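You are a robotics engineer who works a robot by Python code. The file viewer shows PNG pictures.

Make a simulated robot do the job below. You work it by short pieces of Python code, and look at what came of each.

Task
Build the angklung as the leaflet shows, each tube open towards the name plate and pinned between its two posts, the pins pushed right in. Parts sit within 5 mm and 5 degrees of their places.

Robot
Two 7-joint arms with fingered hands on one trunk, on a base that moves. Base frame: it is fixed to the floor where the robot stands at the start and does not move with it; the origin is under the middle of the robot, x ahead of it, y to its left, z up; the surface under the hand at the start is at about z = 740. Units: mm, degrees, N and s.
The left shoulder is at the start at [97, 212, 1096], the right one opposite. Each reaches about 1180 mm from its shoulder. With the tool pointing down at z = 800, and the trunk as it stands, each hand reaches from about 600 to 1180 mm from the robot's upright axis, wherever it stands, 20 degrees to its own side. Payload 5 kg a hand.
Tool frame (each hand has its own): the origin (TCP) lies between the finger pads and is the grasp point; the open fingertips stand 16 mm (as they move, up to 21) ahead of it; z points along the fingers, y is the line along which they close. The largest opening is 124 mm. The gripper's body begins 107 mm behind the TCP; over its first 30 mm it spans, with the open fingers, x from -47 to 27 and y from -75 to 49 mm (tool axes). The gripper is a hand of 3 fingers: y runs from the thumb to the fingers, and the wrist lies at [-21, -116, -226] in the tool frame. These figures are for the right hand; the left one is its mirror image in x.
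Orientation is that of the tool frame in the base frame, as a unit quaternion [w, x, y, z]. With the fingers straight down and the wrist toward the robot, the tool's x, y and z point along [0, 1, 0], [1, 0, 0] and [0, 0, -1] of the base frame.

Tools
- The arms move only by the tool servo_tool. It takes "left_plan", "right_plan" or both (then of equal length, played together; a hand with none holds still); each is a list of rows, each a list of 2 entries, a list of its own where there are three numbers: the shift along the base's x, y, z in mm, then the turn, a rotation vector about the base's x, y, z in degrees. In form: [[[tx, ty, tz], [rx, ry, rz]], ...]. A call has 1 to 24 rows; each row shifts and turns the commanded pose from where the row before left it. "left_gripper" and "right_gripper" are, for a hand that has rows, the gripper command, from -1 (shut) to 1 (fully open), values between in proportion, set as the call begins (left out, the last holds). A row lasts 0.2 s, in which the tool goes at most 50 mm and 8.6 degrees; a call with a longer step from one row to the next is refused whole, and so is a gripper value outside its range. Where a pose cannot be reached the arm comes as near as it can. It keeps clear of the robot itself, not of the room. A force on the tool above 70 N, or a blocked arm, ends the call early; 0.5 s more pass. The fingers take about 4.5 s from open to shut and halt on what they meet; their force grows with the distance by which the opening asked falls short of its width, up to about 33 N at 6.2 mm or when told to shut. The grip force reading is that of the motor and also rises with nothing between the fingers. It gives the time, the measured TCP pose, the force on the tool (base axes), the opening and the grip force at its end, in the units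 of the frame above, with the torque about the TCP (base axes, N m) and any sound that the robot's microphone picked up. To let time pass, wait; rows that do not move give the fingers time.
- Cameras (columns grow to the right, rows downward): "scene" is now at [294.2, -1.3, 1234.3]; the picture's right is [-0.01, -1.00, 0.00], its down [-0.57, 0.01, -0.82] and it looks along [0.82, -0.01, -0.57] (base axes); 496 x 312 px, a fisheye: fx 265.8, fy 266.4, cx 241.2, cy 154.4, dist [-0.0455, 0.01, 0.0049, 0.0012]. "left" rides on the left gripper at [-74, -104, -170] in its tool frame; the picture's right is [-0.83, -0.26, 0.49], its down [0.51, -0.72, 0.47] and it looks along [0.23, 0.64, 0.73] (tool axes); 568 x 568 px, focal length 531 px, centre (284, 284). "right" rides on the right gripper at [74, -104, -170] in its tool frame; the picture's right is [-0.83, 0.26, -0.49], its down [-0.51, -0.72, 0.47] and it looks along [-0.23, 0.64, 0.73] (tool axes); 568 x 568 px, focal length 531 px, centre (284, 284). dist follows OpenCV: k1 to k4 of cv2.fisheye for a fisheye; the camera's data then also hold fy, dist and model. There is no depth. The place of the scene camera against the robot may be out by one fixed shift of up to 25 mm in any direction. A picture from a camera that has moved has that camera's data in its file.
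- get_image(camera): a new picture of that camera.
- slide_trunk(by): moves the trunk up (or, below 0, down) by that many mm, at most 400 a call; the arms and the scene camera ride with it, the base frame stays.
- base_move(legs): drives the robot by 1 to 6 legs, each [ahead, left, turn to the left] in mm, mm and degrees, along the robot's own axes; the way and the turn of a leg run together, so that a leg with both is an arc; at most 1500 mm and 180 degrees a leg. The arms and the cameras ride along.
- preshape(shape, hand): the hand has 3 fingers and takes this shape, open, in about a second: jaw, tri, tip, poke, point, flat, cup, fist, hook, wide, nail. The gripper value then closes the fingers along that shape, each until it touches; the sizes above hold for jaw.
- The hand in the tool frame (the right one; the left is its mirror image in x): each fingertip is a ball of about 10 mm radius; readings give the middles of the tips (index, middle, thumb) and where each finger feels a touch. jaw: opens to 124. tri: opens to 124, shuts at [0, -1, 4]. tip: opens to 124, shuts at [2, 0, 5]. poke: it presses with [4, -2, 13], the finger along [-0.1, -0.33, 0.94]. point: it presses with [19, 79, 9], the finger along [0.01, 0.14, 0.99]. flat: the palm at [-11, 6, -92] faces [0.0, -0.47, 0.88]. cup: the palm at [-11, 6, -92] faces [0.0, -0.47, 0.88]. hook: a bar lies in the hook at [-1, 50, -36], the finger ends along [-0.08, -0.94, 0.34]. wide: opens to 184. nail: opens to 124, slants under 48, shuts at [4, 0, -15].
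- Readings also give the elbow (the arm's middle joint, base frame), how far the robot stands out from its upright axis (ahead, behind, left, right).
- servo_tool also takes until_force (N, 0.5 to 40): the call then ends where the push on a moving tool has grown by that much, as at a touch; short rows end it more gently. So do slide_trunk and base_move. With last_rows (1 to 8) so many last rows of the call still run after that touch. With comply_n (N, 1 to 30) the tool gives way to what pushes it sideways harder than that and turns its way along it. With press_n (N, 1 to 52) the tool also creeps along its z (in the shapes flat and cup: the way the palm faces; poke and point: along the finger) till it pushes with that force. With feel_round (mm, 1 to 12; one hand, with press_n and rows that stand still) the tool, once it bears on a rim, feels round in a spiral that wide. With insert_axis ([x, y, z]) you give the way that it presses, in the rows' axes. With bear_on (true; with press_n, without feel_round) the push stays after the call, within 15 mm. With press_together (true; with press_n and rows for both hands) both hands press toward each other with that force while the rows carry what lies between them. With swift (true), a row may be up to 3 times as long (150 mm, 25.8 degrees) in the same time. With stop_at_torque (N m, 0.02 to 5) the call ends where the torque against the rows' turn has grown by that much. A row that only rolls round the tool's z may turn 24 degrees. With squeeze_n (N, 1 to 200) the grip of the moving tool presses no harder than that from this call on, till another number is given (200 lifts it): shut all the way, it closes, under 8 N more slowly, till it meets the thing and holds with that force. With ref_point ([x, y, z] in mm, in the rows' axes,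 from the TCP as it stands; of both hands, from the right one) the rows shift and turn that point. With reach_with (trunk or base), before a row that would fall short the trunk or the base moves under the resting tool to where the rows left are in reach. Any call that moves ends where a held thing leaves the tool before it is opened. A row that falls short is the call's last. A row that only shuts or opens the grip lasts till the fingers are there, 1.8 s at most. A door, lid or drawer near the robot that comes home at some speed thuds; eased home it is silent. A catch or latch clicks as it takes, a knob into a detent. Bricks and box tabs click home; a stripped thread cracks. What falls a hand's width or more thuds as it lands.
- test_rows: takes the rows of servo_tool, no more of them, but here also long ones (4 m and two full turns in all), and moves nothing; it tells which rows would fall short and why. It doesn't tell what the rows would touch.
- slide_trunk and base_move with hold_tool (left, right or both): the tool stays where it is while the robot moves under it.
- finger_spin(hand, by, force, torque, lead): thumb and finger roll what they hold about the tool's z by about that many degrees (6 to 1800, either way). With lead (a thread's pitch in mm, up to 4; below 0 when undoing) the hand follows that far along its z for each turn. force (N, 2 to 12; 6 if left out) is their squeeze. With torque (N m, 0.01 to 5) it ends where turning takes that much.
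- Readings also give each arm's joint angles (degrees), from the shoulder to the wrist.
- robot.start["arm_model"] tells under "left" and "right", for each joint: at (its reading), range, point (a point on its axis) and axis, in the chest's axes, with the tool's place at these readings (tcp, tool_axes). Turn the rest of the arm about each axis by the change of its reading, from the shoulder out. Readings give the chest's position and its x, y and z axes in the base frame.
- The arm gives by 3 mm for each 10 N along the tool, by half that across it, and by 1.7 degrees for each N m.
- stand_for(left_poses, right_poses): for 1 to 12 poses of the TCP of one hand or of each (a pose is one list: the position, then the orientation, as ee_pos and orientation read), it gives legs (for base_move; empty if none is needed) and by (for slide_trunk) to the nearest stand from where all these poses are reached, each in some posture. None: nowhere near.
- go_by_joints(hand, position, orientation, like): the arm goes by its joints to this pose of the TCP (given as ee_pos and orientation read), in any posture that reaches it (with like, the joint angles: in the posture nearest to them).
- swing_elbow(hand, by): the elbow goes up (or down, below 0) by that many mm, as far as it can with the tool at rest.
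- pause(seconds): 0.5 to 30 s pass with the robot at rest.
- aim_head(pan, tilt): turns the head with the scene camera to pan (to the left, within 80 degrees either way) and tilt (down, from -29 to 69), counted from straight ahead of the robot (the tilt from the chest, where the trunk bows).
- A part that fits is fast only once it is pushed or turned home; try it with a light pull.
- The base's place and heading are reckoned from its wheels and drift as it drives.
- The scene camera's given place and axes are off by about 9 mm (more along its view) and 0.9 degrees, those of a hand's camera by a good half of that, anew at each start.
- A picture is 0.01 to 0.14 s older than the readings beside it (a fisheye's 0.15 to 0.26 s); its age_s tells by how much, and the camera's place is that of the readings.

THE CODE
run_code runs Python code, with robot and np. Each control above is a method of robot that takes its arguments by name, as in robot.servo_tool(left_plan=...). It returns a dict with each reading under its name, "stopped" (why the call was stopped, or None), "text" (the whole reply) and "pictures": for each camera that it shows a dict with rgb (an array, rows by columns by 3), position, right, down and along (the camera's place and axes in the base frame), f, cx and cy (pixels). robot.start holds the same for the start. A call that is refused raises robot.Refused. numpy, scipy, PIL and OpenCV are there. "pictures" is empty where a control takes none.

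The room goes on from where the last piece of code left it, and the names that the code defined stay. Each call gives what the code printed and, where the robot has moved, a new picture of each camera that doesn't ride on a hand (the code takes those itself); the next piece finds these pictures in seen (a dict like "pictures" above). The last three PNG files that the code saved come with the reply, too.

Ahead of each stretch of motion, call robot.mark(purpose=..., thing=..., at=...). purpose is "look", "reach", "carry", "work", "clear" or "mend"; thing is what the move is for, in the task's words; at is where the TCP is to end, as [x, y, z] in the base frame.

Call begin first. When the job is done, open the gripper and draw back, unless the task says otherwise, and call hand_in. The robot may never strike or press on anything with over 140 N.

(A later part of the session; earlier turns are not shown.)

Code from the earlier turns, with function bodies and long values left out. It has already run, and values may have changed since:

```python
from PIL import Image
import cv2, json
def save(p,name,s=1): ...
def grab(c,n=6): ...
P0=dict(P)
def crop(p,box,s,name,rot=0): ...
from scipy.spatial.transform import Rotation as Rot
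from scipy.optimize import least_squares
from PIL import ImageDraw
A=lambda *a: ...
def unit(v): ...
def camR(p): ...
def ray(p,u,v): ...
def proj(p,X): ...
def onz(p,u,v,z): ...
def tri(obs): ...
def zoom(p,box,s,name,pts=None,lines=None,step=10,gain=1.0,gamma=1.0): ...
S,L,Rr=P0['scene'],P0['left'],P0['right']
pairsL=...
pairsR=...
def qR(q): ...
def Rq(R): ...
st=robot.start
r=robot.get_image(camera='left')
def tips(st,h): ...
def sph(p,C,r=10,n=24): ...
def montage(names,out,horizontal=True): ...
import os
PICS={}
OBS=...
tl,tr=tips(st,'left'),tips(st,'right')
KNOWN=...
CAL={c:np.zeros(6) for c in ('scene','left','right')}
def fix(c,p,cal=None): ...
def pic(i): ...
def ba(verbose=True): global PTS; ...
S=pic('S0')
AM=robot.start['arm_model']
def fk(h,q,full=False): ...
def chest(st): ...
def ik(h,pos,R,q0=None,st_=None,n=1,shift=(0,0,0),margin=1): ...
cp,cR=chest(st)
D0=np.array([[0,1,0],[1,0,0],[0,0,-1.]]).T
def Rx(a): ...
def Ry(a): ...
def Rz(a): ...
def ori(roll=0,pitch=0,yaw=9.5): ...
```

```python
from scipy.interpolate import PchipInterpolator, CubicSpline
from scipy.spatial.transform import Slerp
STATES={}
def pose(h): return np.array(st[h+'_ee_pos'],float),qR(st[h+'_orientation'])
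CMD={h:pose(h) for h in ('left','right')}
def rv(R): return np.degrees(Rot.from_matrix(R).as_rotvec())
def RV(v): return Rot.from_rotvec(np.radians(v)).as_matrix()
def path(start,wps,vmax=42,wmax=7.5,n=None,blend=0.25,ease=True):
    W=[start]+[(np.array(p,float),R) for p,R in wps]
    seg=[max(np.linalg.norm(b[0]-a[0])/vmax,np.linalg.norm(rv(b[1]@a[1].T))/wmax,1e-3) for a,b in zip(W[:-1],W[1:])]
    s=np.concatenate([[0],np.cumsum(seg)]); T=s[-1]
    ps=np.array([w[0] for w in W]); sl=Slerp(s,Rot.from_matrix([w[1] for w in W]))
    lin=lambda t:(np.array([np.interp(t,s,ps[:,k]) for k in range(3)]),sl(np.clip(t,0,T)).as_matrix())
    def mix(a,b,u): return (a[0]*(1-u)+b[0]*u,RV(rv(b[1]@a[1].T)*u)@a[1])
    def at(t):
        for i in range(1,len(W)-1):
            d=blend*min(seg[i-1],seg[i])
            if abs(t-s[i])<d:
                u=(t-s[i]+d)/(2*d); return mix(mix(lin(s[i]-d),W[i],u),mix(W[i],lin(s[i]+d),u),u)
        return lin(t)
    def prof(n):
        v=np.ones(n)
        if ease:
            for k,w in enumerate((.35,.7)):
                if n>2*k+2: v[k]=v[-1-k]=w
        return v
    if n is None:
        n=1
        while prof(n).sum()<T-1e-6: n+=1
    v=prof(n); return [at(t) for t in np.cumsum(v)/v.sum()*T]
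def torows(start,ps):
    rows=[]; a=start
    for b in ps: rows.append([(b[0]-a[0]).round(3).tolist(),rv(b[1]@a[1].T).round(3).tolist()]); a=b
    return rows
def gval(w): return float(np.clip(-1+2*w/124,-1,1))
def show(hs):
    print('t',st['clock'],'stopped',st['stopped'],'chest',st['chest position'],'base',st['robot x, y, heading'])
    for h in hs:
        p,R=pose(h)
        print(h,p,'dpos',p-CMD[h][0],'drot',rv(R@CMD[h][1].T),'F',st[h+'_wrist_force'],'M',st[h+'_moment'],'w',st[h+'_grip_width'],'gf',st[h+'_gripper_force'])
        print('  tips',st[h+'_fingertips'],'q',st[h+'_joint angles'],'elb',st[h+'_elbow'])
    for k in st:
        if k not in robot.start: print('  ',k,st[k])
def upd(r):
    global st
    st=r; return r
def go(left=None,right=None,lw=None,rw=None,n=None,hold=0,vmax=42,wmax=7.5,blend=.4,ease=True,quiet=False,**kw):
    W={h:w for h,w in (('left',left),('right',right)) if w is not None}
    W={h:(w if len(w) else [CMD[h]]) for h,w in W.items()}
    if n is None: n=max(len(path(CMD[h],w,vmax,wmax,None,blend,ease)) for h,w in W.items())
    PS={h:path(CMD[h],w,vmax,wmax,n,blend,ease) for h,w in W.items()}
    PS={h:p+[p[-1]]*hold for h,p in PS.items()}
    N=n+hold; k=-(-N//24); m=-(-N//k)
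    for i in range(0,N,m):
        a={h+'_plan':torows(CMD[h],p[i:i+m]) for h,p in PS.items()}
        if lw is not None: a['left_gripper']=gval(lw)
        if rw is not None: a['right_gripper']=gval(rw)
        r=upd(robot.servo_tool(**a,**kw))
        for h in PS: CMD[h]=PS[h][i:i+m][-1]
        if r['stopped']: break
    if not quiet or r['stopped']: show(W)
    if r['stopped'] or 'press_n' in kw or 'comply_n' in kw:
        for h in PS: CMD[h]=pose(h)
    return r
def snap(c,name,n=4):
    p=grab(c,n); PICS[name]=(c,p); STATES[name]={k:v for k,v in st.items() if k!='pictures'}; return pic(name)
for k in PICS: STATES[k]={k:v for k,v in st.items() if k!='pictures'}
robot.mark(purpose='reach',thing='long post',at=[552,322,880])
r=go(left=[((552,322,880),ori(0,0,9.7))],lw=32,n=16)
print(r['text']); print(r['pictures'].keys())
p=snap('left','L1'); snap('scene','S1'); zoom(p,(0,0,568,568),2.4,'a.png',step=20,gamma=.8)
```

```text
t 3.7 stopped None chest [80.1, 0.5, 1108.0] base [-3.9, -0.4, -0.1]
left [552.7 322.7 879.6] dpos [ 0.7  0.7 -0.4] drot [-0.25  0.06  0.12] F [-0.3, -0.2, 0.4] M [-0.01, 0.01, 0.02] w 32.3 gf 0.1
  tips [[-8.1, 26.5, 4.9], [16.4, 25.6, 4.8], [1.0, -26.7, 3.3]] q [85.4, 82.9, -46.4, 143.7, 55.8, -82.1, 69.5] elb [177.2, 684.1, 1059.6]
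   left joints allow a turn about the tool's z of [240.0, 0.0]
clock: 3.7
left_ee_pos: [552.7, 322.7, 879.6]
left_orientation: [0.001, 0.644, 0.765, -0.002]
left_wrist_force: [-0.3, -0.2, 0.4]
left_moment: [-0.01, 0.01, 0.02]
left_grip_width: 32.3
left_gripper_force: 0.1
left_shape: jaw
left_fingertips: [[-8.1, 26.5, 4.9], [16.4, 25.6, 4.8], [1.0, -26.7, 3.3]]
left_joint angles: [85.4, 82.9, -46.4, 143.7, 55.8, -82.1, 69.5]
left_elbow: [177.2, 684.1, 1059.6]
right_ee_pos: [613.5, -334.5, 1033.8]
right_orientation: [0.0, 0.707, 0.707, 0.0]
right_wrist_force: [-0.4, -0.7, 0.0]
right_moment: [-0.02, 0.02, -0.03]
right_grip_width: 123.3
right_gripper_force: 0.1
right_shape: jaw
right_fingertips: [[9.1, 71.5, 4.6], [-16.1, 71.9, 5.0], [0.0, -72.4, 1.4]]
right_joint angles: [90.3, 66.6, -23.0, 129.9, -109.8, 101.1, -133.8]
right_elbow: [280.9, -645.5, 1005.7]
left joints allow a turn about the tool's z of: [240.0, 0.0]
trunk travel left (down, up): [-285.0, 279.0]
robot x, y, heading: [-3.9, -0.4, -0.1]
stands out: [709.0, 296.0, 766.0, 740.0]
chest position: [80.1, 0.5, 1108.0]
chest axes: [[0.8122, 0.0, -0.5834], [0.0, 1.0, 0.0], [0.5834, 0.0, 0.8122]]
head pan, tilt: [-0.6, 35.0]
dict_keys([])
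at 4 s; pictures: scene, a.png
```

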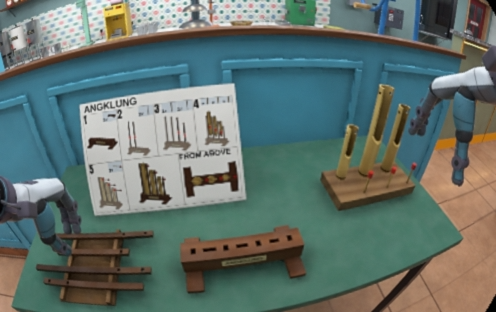

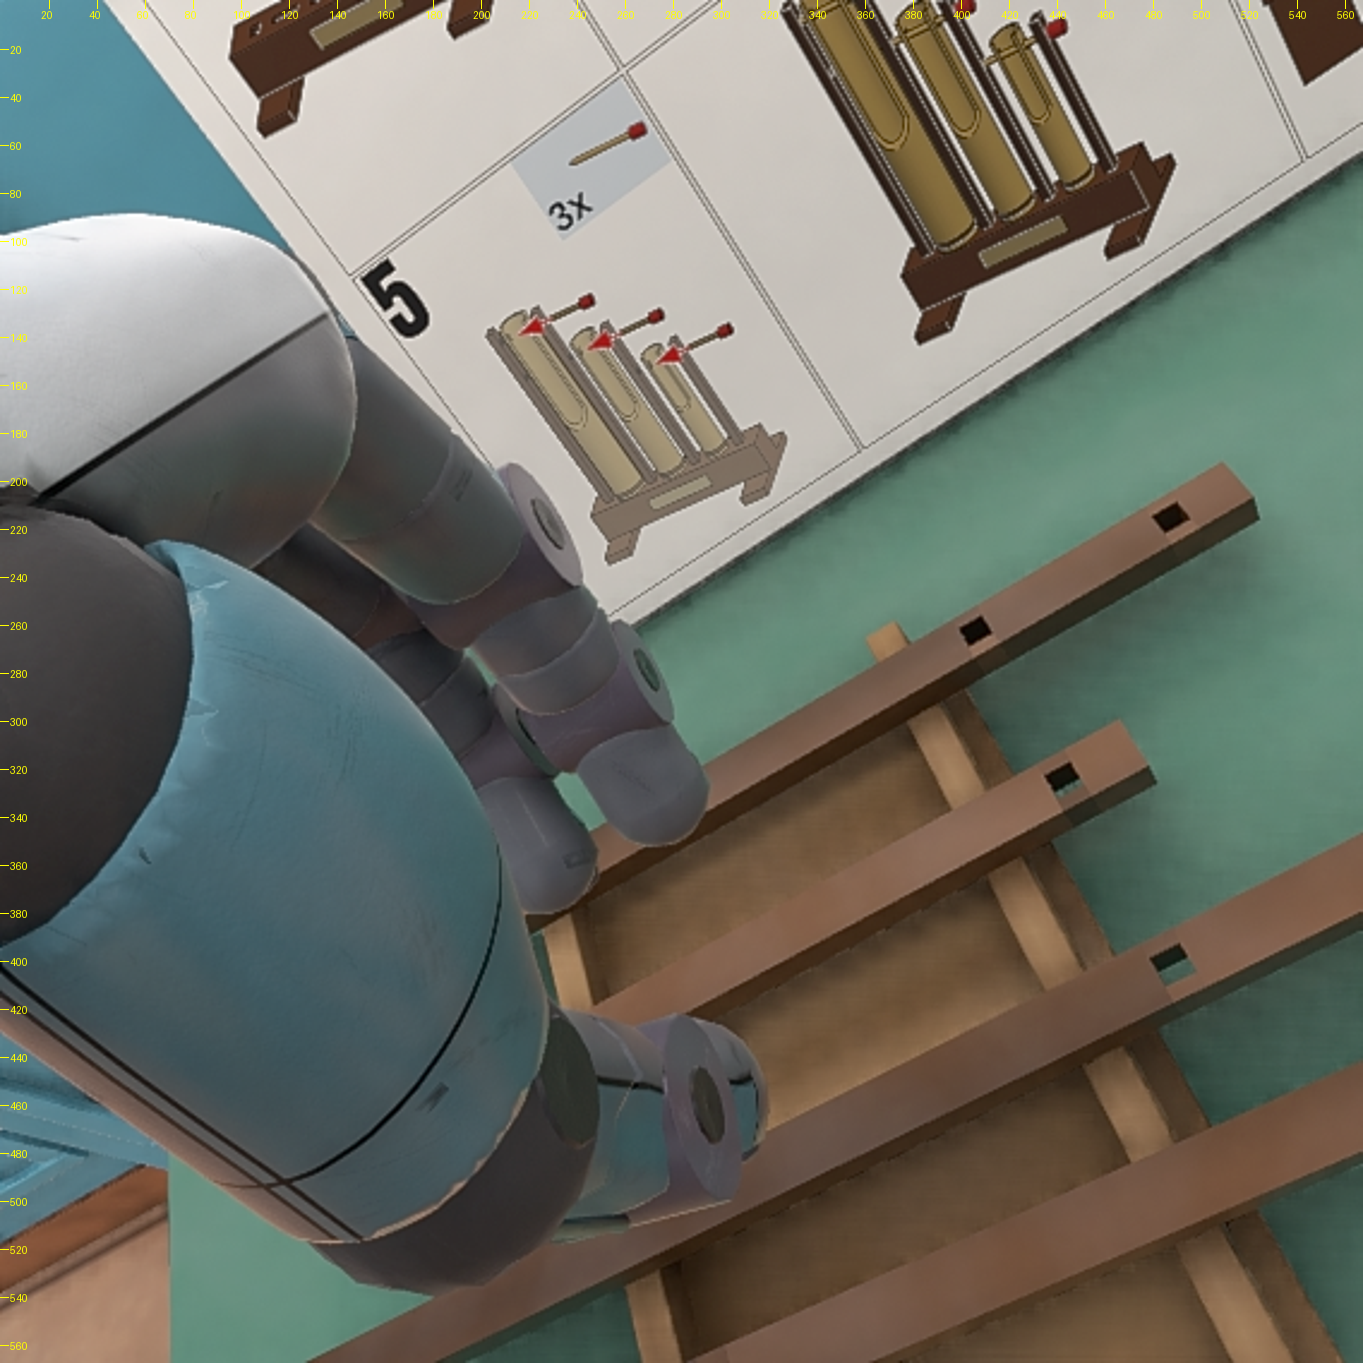

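```python
def zim(p,box,s,pts=None,lines=None,step=10,gain=1.0,gamma=.8,uv=None):
    rgb=p['rgb'].astype(float)/255
    rgb=(np.clip(rgb*gain,0,1)**gamma*255).astype(np.uint8)
    box=[int(b) for b in box]
    im=Image.fromarray(rgb).crop(box); im=im.resize((int(im.width*s),int(im.height*s)),Image.BICUBIC)
    d=ImageDraw.Draw(im)
    T=lambda u,v:((u-box[0]+.5)*s,(v-box[1]+.5)*s)
    for u in range((box[0]//step+1)*step,box[2],step):
        x,_=T(u,0); d.line([(x,0),(x,8)],fill='yellow'); d.text((x-8,9),str(u),fill='yellow')
    for v in range((box[1]//step+1)*step,box[3],step):
        _,y=T(0,v); d.line([(0,y),(8,y)],fill='yellow'); d.text((10,y-5),str(v),fill='yellow')
    for X in ([] if pts is None else pts):
        x,y=T(*proj(p,X)); d.ellipse([x-2,y-2,x+2,y+2],outline='cyan')
    for w in ([] if uv is None else uv):
        x,y=T(*w); d.ellipse([x-1.5,y-1.5,x+1.5,y+1.5],fill='red')
    for a,b in ([] if lines is None else lines):
        X=np.linspace(a,b,8)
        if ((X-p['position'])@p['along']).min()<10: continue
        d.line([T(*w) for w in proj(p,X)],fill='cyan')
    return im
def mont(ims,out,cols=None):
    cols=cols or len(ims); w=max(i.width for i in ims); h=max(i.height for i in ims)
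    M=Image.new('RGB',(w*cols,h*(-(-len(ims)//cols))))
    for k,i in enumerate(ims): M.paste(i,(w*(k%cols),h*(k//cols)))
    M.save(out)
def gray(p): return cv2.cvtColor(p['rgb'],cv2.COLOR_RGB2GRAY).astype(np.float32)
def rect(p,O,ex,ey,w,h,res,rgb=False):
    gx,gy=np.meshgrid(np.arange(w)*res,np.arange(h)*res); X=O+gx[...,None]*ex+gy[...,None]*ey
    uv=proj(p,X).astype(np.float32)
    return cv2.remap(p['rgb'] if rgb else gray(p),uv[...,0],uv[...,1],cv2.INTER_CUBIC)
L0,L1=pic('L0'),pic('L1')
c1=tri([(L0,258,310),(L1,259,29)]); c2=tri([(L0,339.5,399),(L1,359,187)]); c3=tri([(L0,456,307),(L1,543,166)])
print(c1,c2,c3)
lex=unit(c3[0]-c2[0]); ln=unit(np.cross(lex,c1[0]-c2[0])); ley=-np.cross(ln,lex); LO=c2[0]-lex*120-ley*300
print(lex,ley)
mont([Image.fromarray(rect(pic(i),LO,lex,ley,900,640,.5,True)) for i in ('L0','L1','S1')],'a.png',2)
mont([zim(L1,(u-30,v-30,u+30,v+30),7) for u,v in [(500,210),(405,265),(458,320),(488,402),(272,330),(228,358),(300,455),(372,270)]],'b.png',4)
mont([zim(pic('S1'),(0,170,110,270),9,pts=sum([sph(pic('S1'),c,9.5) for c in tips(st,'left')],[]))],'c.png')
```

```text
(array([816.36, 302.94, 869.53]), [array([-0.1,  0. ]), array([ 0.1, -0. ])]) (array([750.54, 289.97, 757.75]), [array([ 0.3, -0.1]), array([-0.4,  0. ])]) (array([923.73, 129.36, 491.27]), [array([7. , 1.2]), array([-9.1, -2. ])])
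[ 0.49 -0.45 -0.75] [-0.8   0.11 -0.59]
at 4 s; pictures: a.png, b.png, c.png
```

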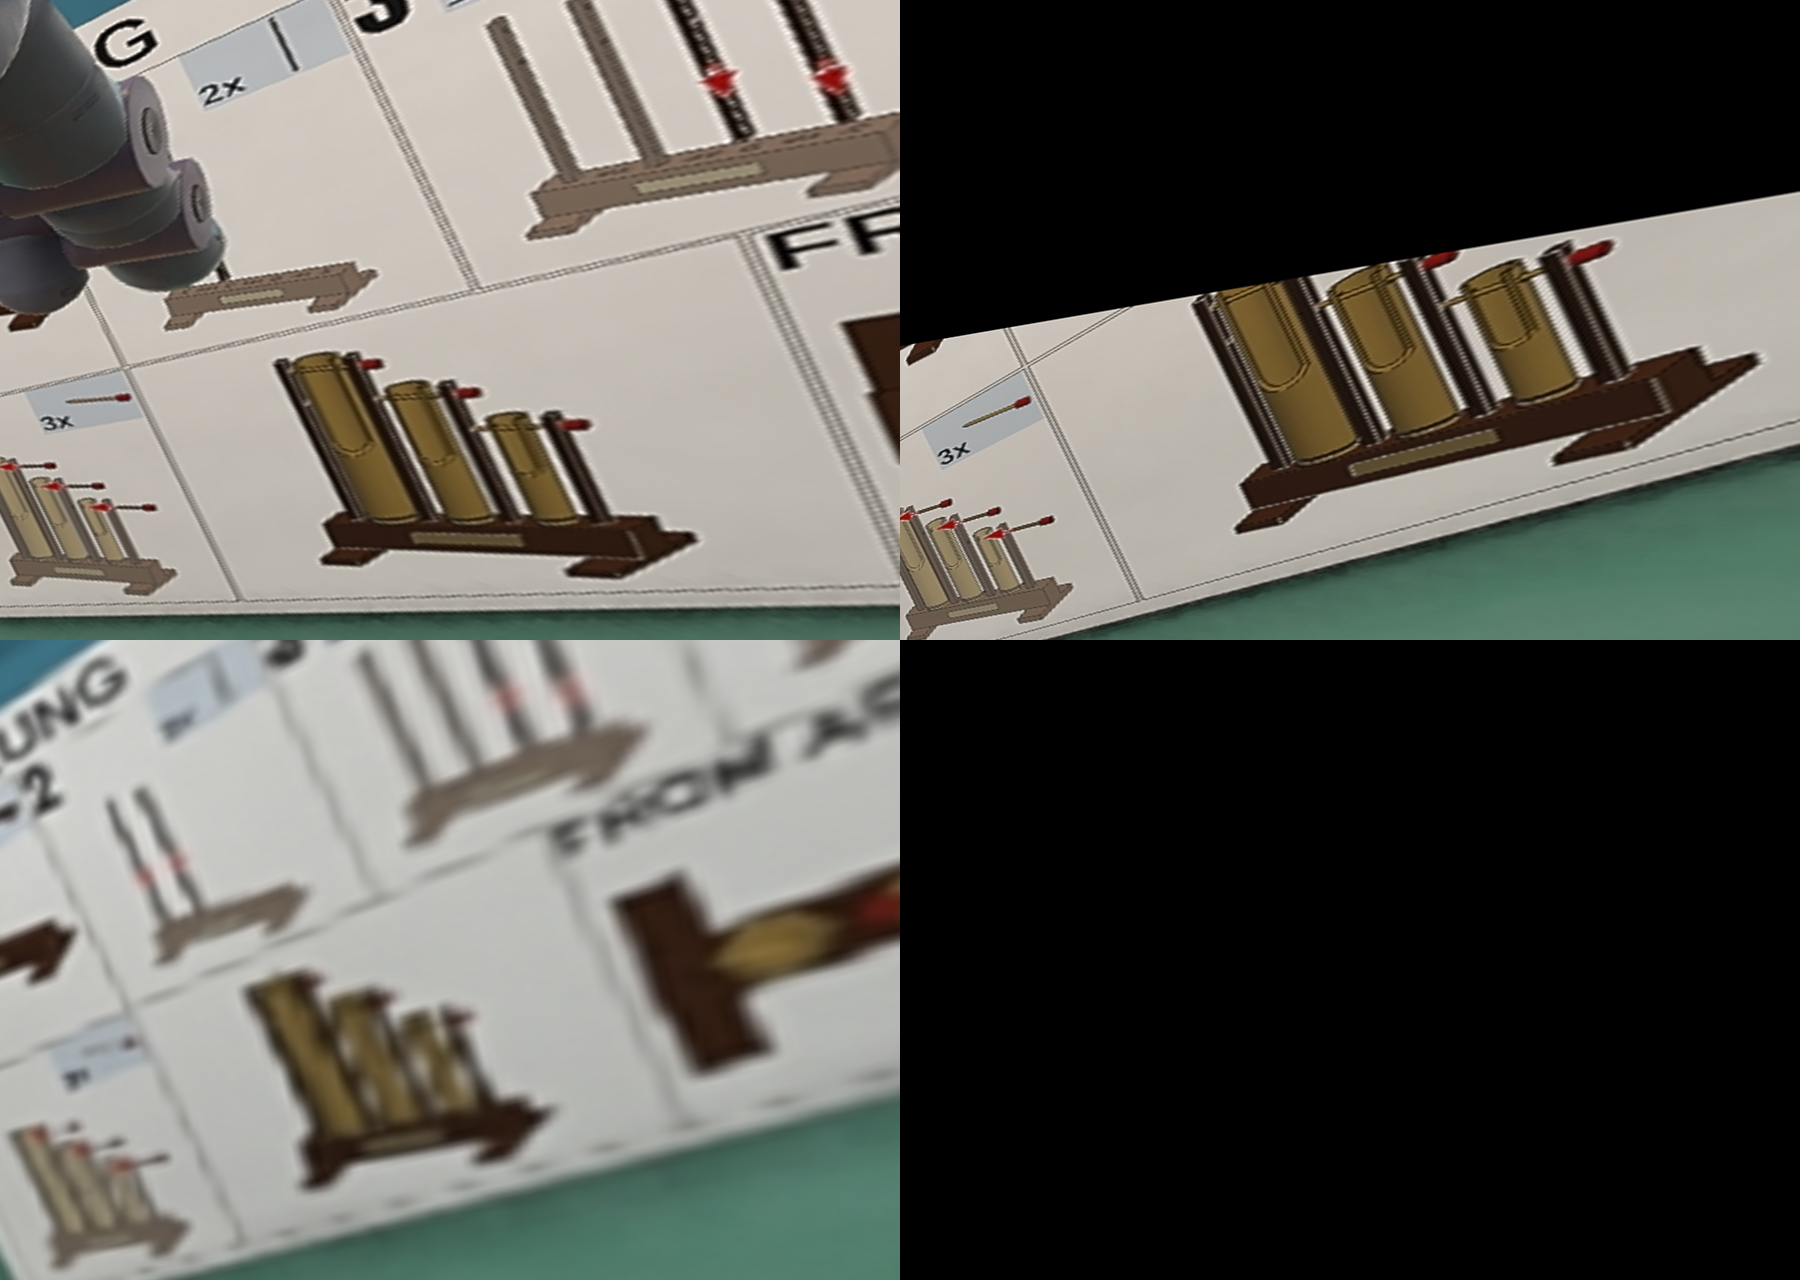

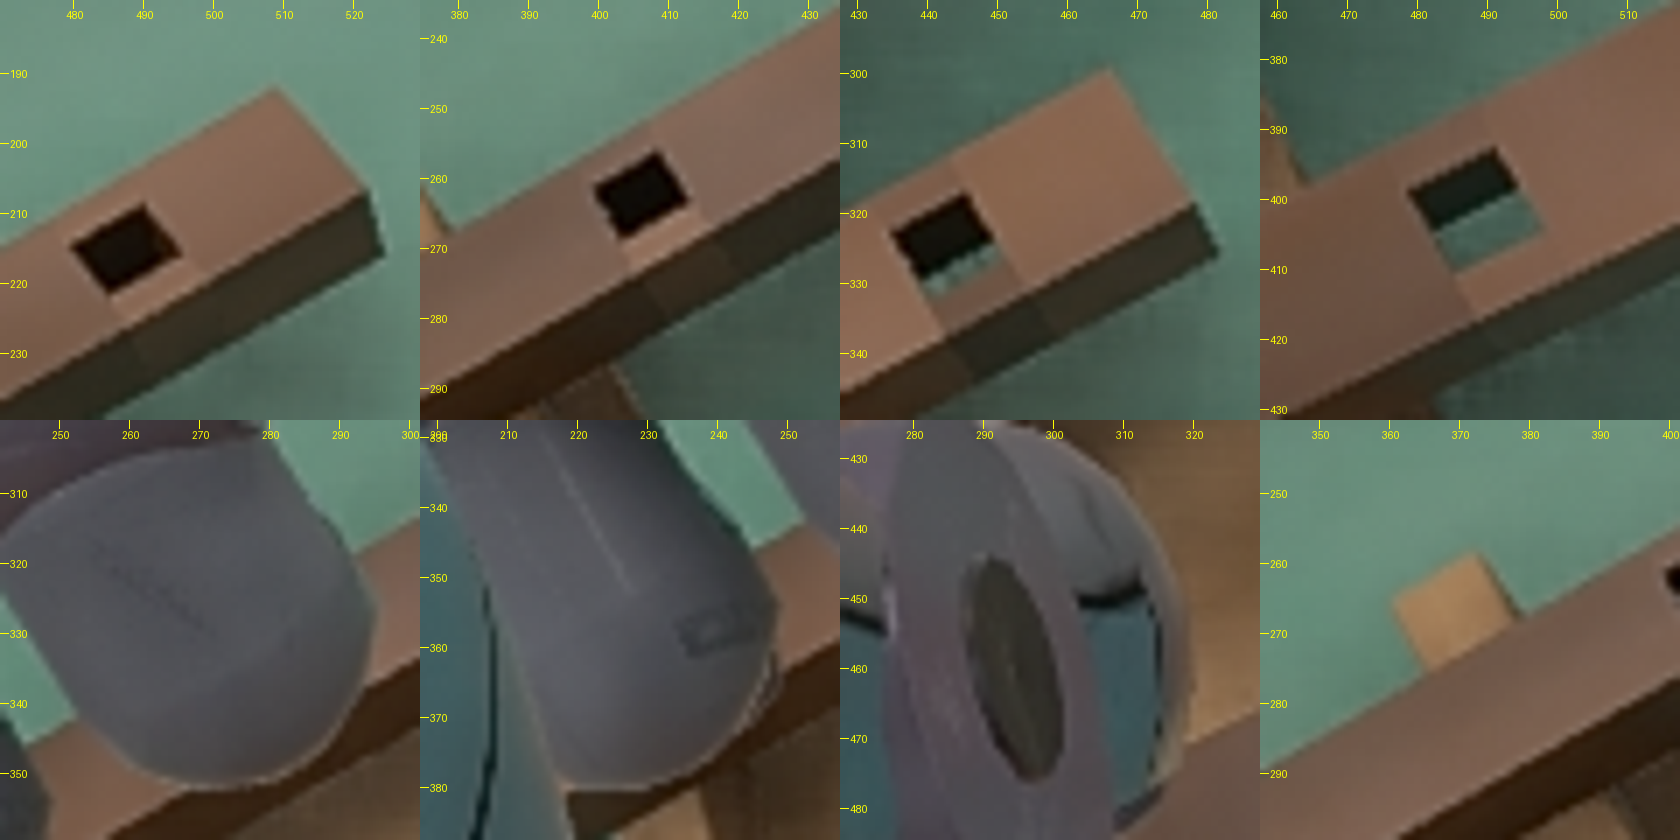

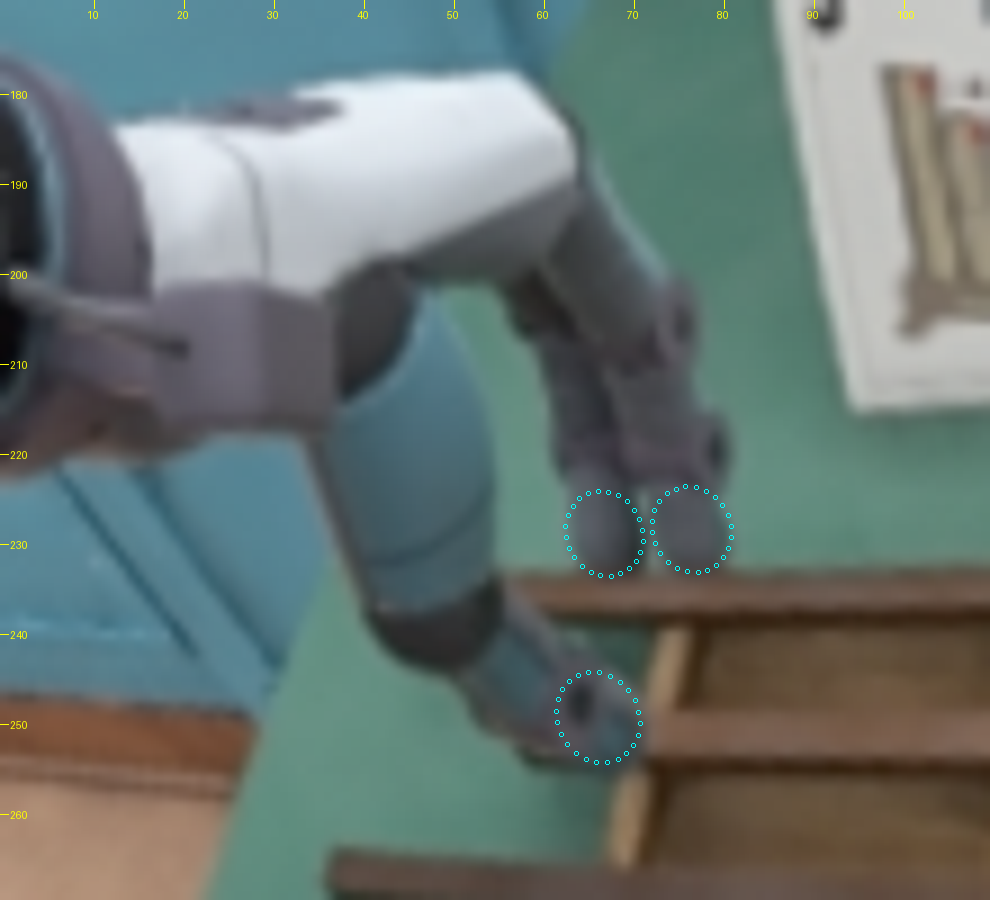

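```python
c3=tri([(L0,456,307),(L1,543,66)]); print(c3)
lex=unit(c3[0]-c2[0]); ln=unit(np.cross(lex,c1[0]-c2[0])); ley=-np.cross(ln,lex); LO=c2[0]-lex*120-ley*300
print(lex,ley)
def planematch(ids,O,ex,ey,w,h,res,prefix,cands=None,half=24,srch=12,thr=.88,ref=None,maxn=40):
    ims={i:rect(pic(i),O,ex,ey,w,h,res) for i in ids}; ref=ref or ids[0]
    if cands is None: cands=cv2.goodFeaturesToTrack(cv2.GaussianBlur(ims[ref],(0,0),2),maxn,.03,45,blockSize=25).reshape(-1,2).astype(int)
    out=[]
    for k,(x,y) in enumerate(cands):
        m=half+srch
        if x<m or y<m or x>=w-m or y>=h-m: continue
        X=O+x*res*ex+y*res*ey; got=[]
        if ims[ref][y-half:y+half+1,x-half:x+half+1].min()<=0: continue
        px=lambda i: np.linalg.norm(X-pic(i)['position'])/pic(i)['f']/res
        for i in ids:
            if i==ref: continue
            b=max(px(i),px(ref))*.9
            bl=lambda j: cv2.GaussianBlur(ims[j],(0,0),np.sqrt(b*b-(.7*px(j))**2))
            T=bl(ref)[y-half:y+half+1,x-half:x+half+1]; I=bl(i)[y-m:y+m+1,x-m:x+m+1]
            if ims[i][y-m:y+m+1,x-m:x+m+1].min()<=0: continue
            c=cv2.matchTemplate(I,T,cv2.TM_CCOEFF_NORMED); _,mx,_,(a,bb)=cv2.minMaxLoc(c)
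            if mx<thr or a in(0,2*srch) or bb in (0,2*srch): continue
            dx=a-srch+.5*(c[bb,a-1]-c[bb,a+1])/(c[bb,a-1]-2*mx+c[bb,a+1]); dy=bb-srch+.5*(c[bb-1,a]-c[bb+1,a])/(c[bb-1,a]-2*mx+c[bb+1,a])
            got.append((i,f'{prefix}{k}',*proj(pic(i),X+dx*res*ex+dy*res*ey),.4))
        if got: out+=got+[(ref,f'{prefix}{k}',*proj(pic(ref),X),.4)]
    return out
o=planematch(['L0','L1','S1'],LO,lex,ley,900,640,.5,'lf',thr=.93); print(len(o),[sum(1 for q in o if q[0]==i) for i in ('L0','L1','S1')])
OBS+=o
OBS+=[('L1','A_h1',487.4,215,.5),('L1','A_h2',405.9,262.4,.5),('L1','B_h1',442.7,324.8,.5),('L1','C_h2',488.2,401.6,.5),('S0','C_h2',117.8,269.2,.5),
('L1','A_c1',508.7,191.7,.5),('L0','A_c1',446.3,420.3,.5),('L1','A_c2',522,206.8,.5),('L0','A_c2',455.8,432.8,.5),('L1','A_c3',524.5,216,.5),('L0','A_c3',458.3,435.8,.5),
('L1','B_c1',465.8,299,.5),('L0','B_c1',429.6,507.3,.5),('L1','B_c2',478,318.3,.5),('L0','B_c2',439,521.6,.5),('L1','B_c3',481.6,325.8,.5),('L0','B_c3',441.6,524,.5)]
tl=tips(st,'left')
KNOWN+=[('L1',tl[0],271.7,329,4),('L1',tl[1],225.5,357.3,4),('S1',tl[0],76.6,228.5,1.2),('S1',tl[1],67.2,228.8,1.2),('S1',tl[2],66.4,249.7,1.5)]
ba(False)
for k in PTS:
    if not k.startswith('lf'): print(k,PTS[k])
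for i,Y,u,v,s in KNOWN: print(i,proj(pic(i),Y)-[u,v])
L1=pic('L1')
def onplane(p,u,v,O,n):
    d=ray(p,u,v); return p['position']+d*((O-p['position'])@n)/(d@n)
p_,R_=pose('left')
for x in (-10,-14): print(R_.T@(onplane(L1,294,460,p_+R_[:,0]*x,R_[:,0])-p_),R_.T@(onplane(L1,236,450,p_+R_[:,0]*x,R_[:,0])-p_))
mont([Image.fromarray(rect(pic(i),LO,lex,ley,900,640,.5,True)) for i in ('L0','L1','S1')],'a.png',2)
```

```text
(array([779.72, 142.75, 757.95]), [array([-0.2, -0. ]), array([0.4, 0. ])])
[ 0.19 -0.98  0.  ] [-0.5  -0.1  -0.86]
56 [25, 6, 25]
rms 0.349480530242242
scene [  6.9  -13.2   17.27  -0.08  -1.04   0.02] [3.07 2.3  1.32 0.28 0.27 0.1 ]
left [ 2.39  3.52  6.9  -0.11  0.18  0.02] [1.13 0.92 2.02 0.12 0.18 0.15]
right [ 1.33  2.05 -2.06 -0.27  0.21  0.24] [1.76 1.8  3.15 0.29 0.35 0.32]
A_c1 [679.21 203.3  770.63]
A_c2 [666.07 200.79 769.45]
A_c3 [665.84 200.87 760.37]
A_h1 [669.09 219.56 770.99]
A_h2 [659.98 273.6  770.68]
B_c1 [620.11 248.43 772.06]
B_c2 [607.99 246.45 769.01]
B_c3 [607.23 246.61 760.86]
B_h1 [610.98 265.2  770.08]
C_h1 [571.37 202.69 769.85]
C_h2 [561.75 256.64 770.65]
foot_bl [674.08 128.79 752.53]
foot_br [680.79  95.87 751.11]
long_lcorner [ 880.64 -356.13 1036.46]
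long_lhole [ 876.46 -347.24 1025.76]
long_rcorner [ 874.98 -386.52 1041.98]
pin1_head [ 803.91 -339.75  827.86]
pin1_hole [ 804.46 -339.97  764.21]
pin2_head [ 819.9  -424.73  826.77]
pin2_hole [ 820.99 -425.28  763.07]
st_bl_top [ 901.23 -236.24  761.43]
st_fl_bot [ 770.51 -259.16  731.85]
st_fl_top [ 771.39 -258.65  761.44]
L0 [ 1.29 -0.68]
L0 [0.41 1.8 ]
R0 [-0.24  0.91]
R0 [1.15 2.85]
S0 [0.96 0.7 ]
S0 [-0.48  0.81]
S0 [ 0.97 -1.23]
S0 [-0.49  0.24]
S0 [0.25 0.06]
S0 [-0.06 -1.97]
L1 [ 0.06 -0.88]
L1 [-1.05  0.6 ]
S1 [-0.01  0.27]
S1 [-0.31  0.44]
S1 [-0.25 -0.12]
[-10.  -38.2 -16.6] [-10.   -43.82 -50.6 ]
[-14.   -42.36 -26.03] [-14.   -47.62 -57.83]
at 4 s; pictures: a.png
```

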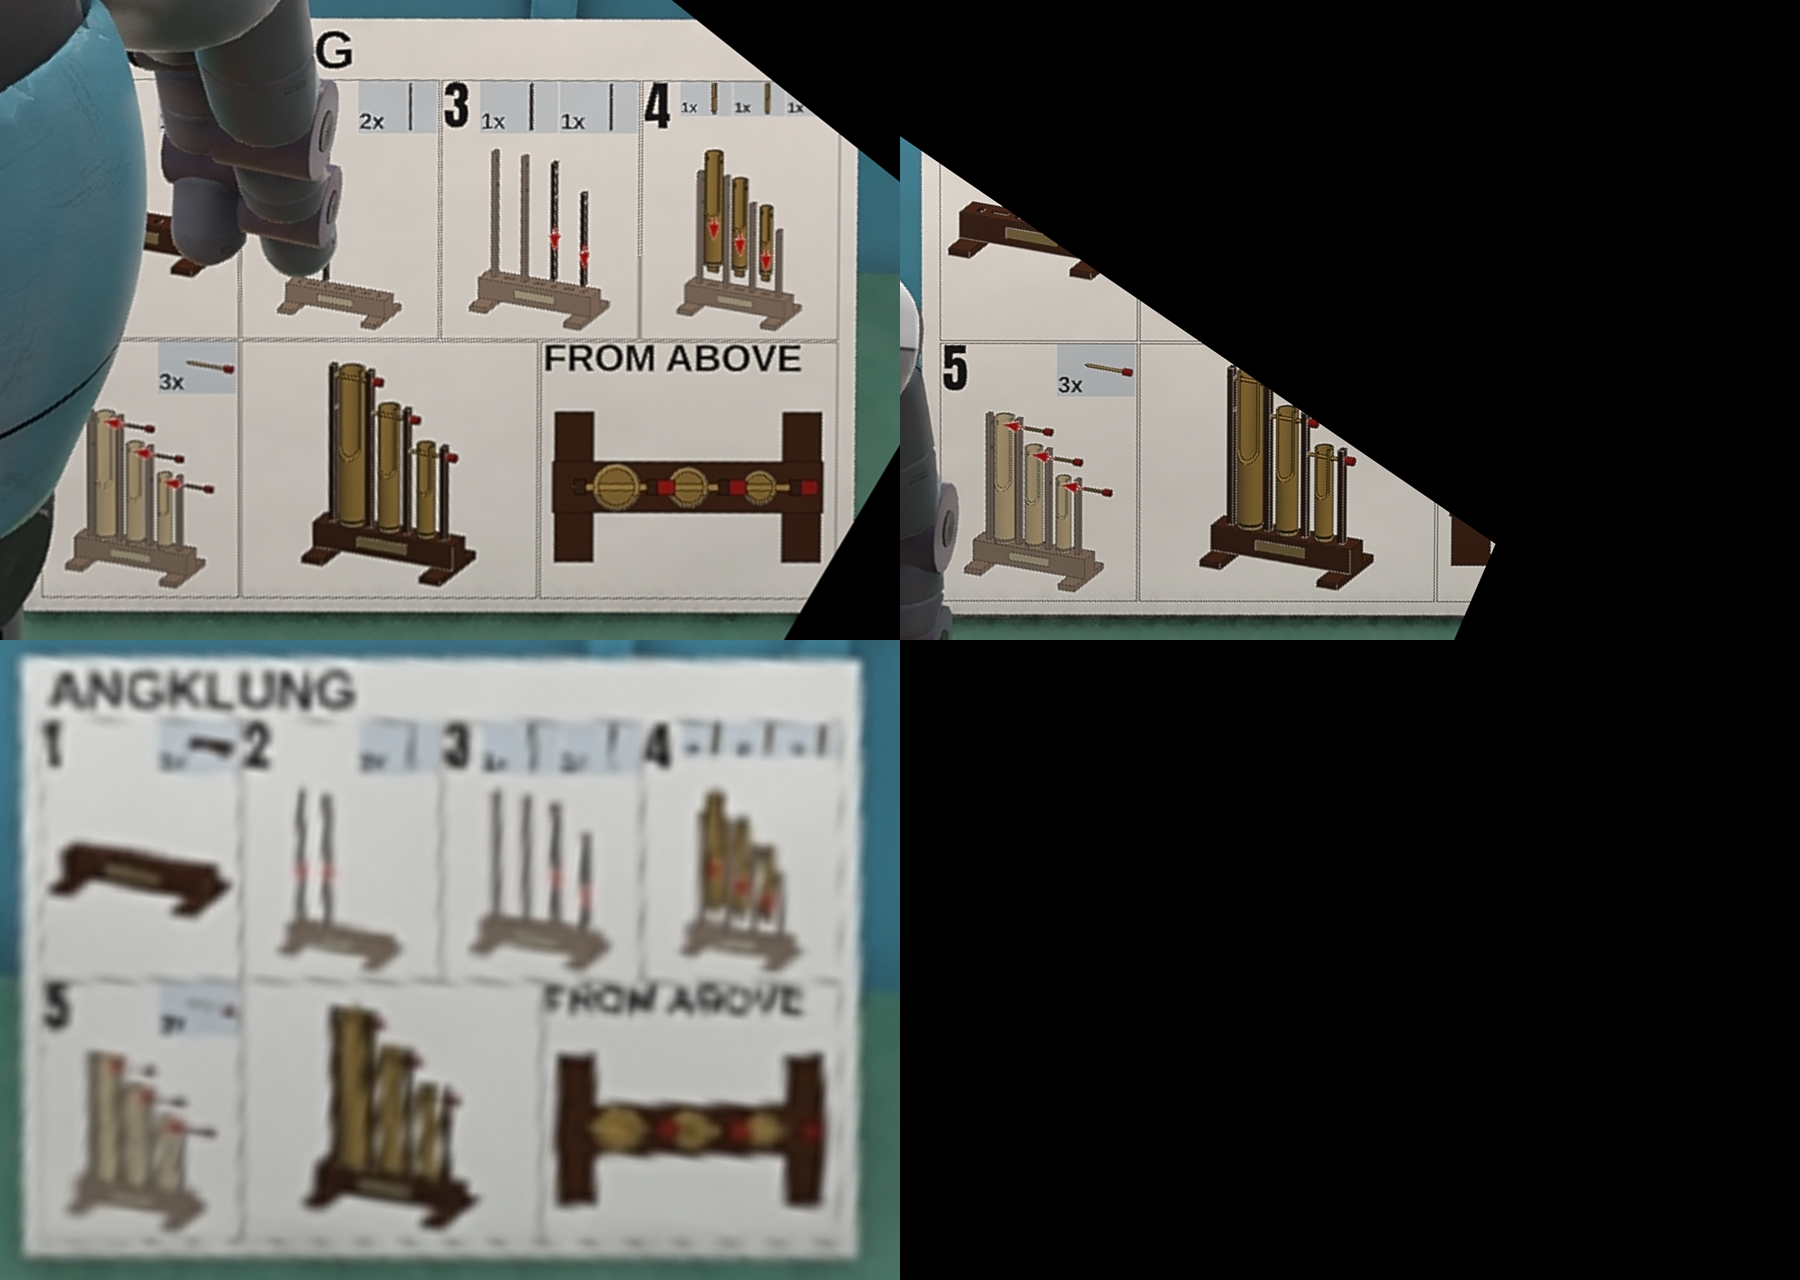

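```python
def planeview(p,C,ex,ey,hw,hh,res,step=10,gamma=.75,marks=(),gain=1):
    # image right = ex, image up = ey; labels are mm from C
    w=int(2*hw/res); h=int(2*hh/res); O=np.array(C,float)-ex*hw+ey*hh
    a=rect(p,O,ex,-ey,w,h,res,True); im=Image.fromarray((np.clip(a/255.*gain,0,1)**gamma*255).astype(np.uint8)); d=ImageDraw.Draw(im)
    for u in range(-int(hw//step)*step,int(hw),step):
        x=(u+hw)/res; d.line([(x,0),(x,8)],fill='yellow'); d.text((x-8,9),str(u),fill='yellow')
    for v in range(-int(hh//step)*step,int(hh),step):
        y=(hh-v)/res; d.line([(0,y),(8,y)],fill='yellow'); d.text((10,y-5),str(v),fill='yellow')
    for (a0,b0,a1,b1) in marks: d.rectangle([(a0+hw)/res,(hh-b1)/res,(a1+hw)/res,(hh-b0)/res],outline='cyan')
    return im
def axes(yaw): R=Rz(yaw); return -R[:,1],R[:,0]
ex,ey=axes(9.8); C0=A(548.5,333,770.3)
planeview(pic('L1'),C0,ex,ey,170,125,.25).save('a.png')
planeview(pic('S0'),C0,ex,ey,170,125,.25).save('b.png')
planeview(pic('L0'),C0,ex,ey,170,125,.25).save('c.png')
```

```text
at 4 s; pictures: a.png, b.png, c.png
```

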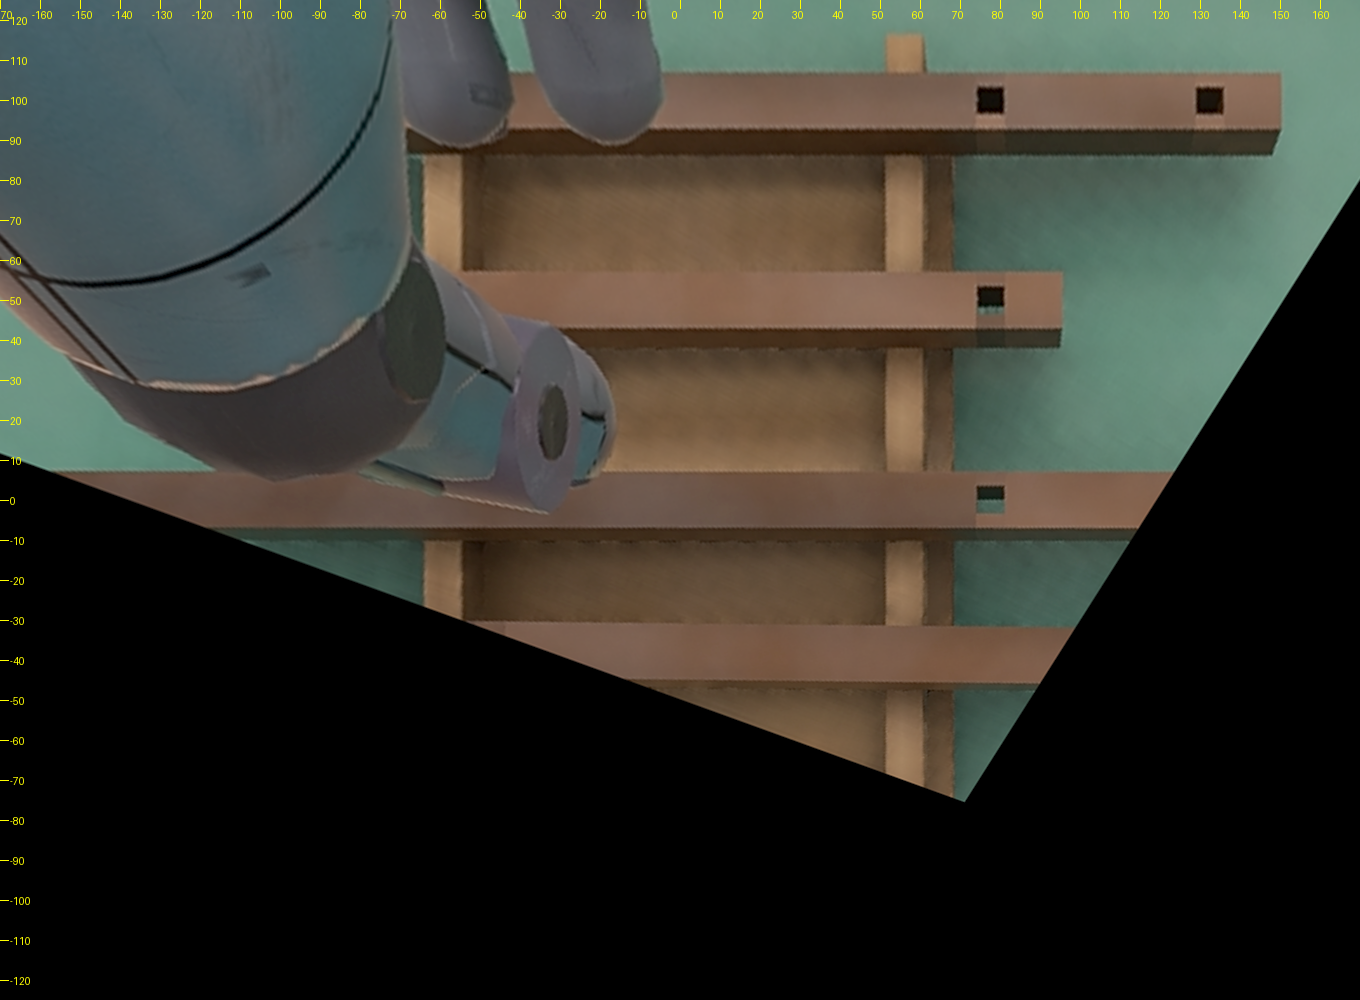

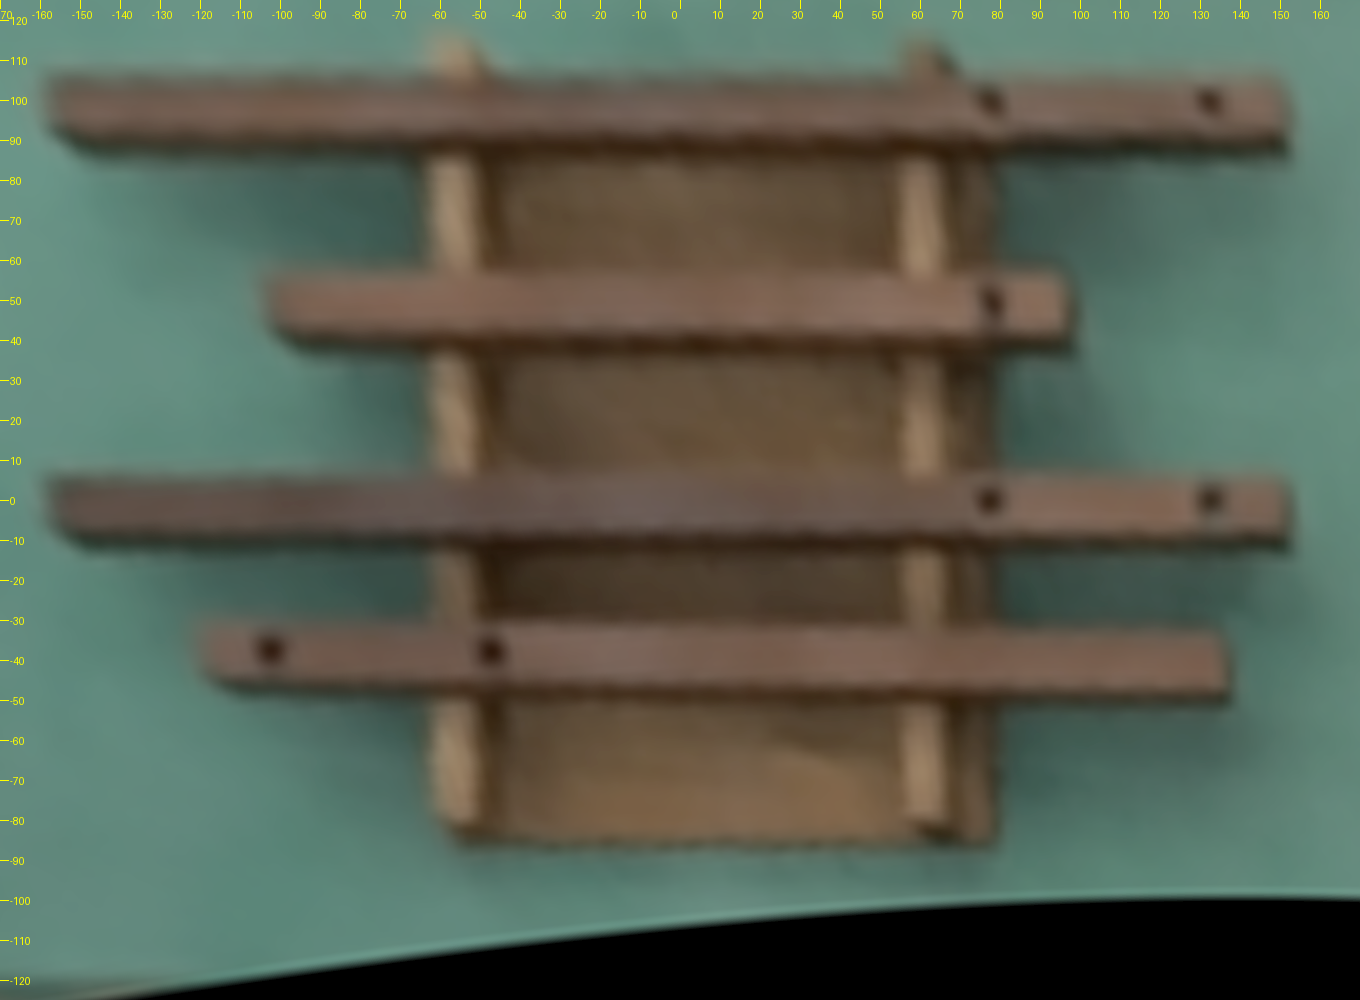

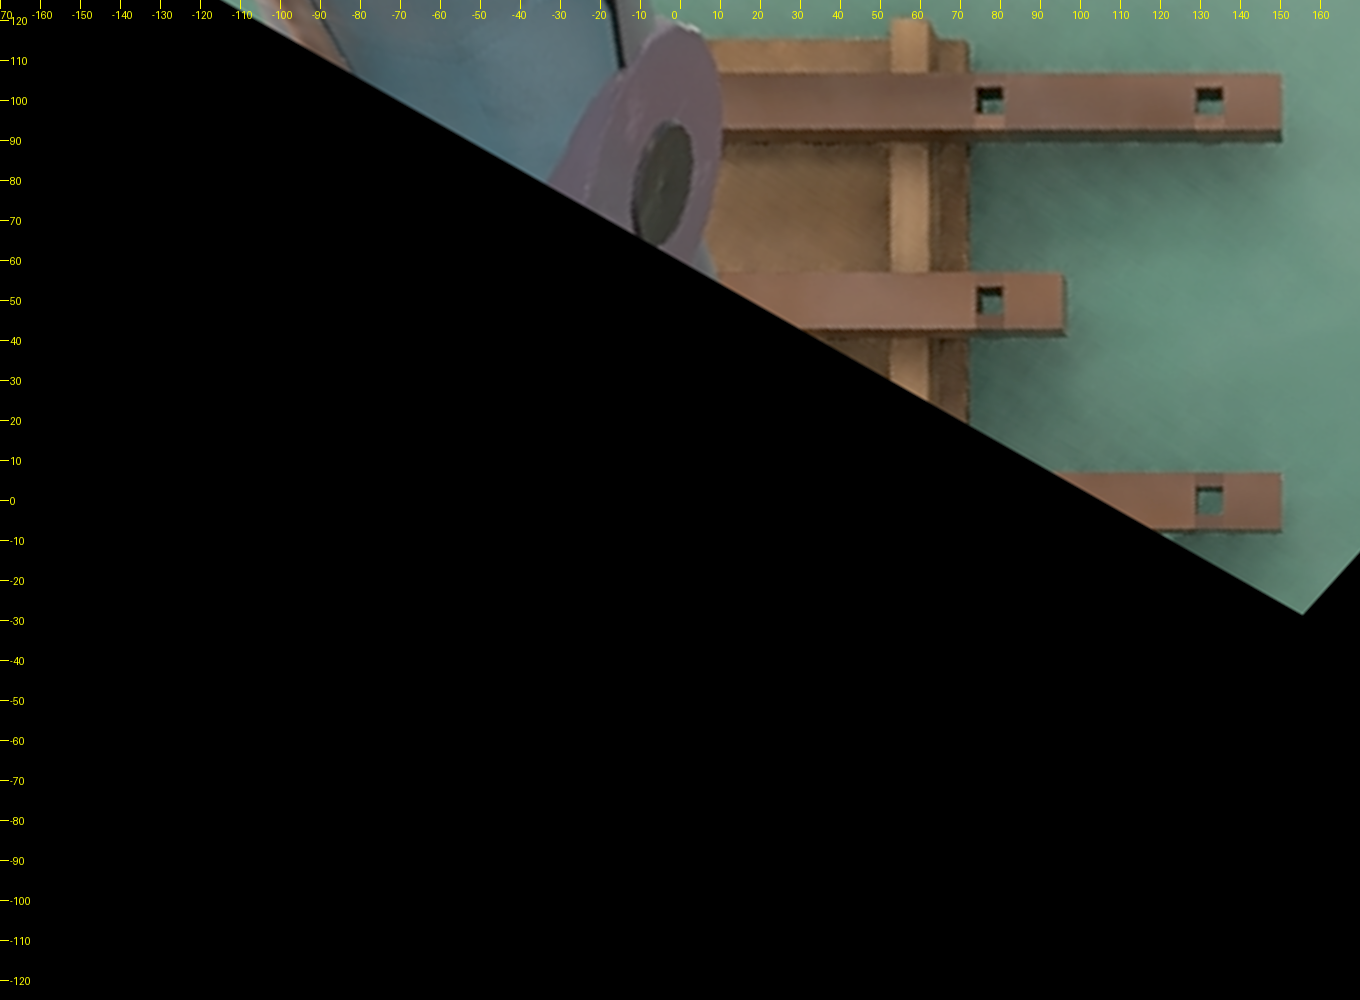

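```python
rex,rey=axes(9.8)
def RK(u,v,z): q=C0+rex*u+rey*v; q[2]=z; return q
g=RK(-15,2.0,770.3)
robot.mark(purpose='reach',thing='long post',at=g.tolist())
r=go(left=[(RK(-15,1.5,792),ori(0,0,9.8))],lw=20,n=6)
p=snap('left','L2'); snap('scene','S2')
tl=tips(st,'left'); print([( (t-C0)@rex,(t-C0)@rey,t[2]) for t in tl])
zim(p,(0,0,568,568),2.2,step=20,pts=sum([sph(p,c,9.5) for c in tl],[])).save('a.png')
planeview(p,C0,ex,ey,170,125,.25).save('b.png')
```

```text
t 5.3 stopped None chest [80.0, 0.5, 1108.0] base [-3.9, -0.4, -0.1]
left [546.8 347.1 791.5] dpos [-0.62 -0.94 -0.5 ] drot [-0.25  0.06  0.02] F [-0.4, 0.5, 0.5] M [0.0, -0.01, -0.02] w 19.1 gf 0.0
  tips [[-8.6, 19.1, 4.8], [16.4, 20.2, 3.8], [0.6, -19.8, 4.1]] q [75.2, 87.0, -52.2, 142.1, 43.4, -70.1, 72.8] elb [146.4, 687.6, 1069.2]
   left joints allow a turn about the tool's z of [240.0, -50.0]
[(np.float64(-5.569445492476942), np.float64(19.818758233993307), np.float64(786.7015144514913)), (np.float64(-30.57365574194827), np.float64(20.913176565805674), np.float64(787.5969016946576)), (np.float64(-14.761087379341877), np.float64(-19.08264456333063), np.float64(787.4326641105797))]
at 5 s; pictures: scene, a.png, b.png
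```

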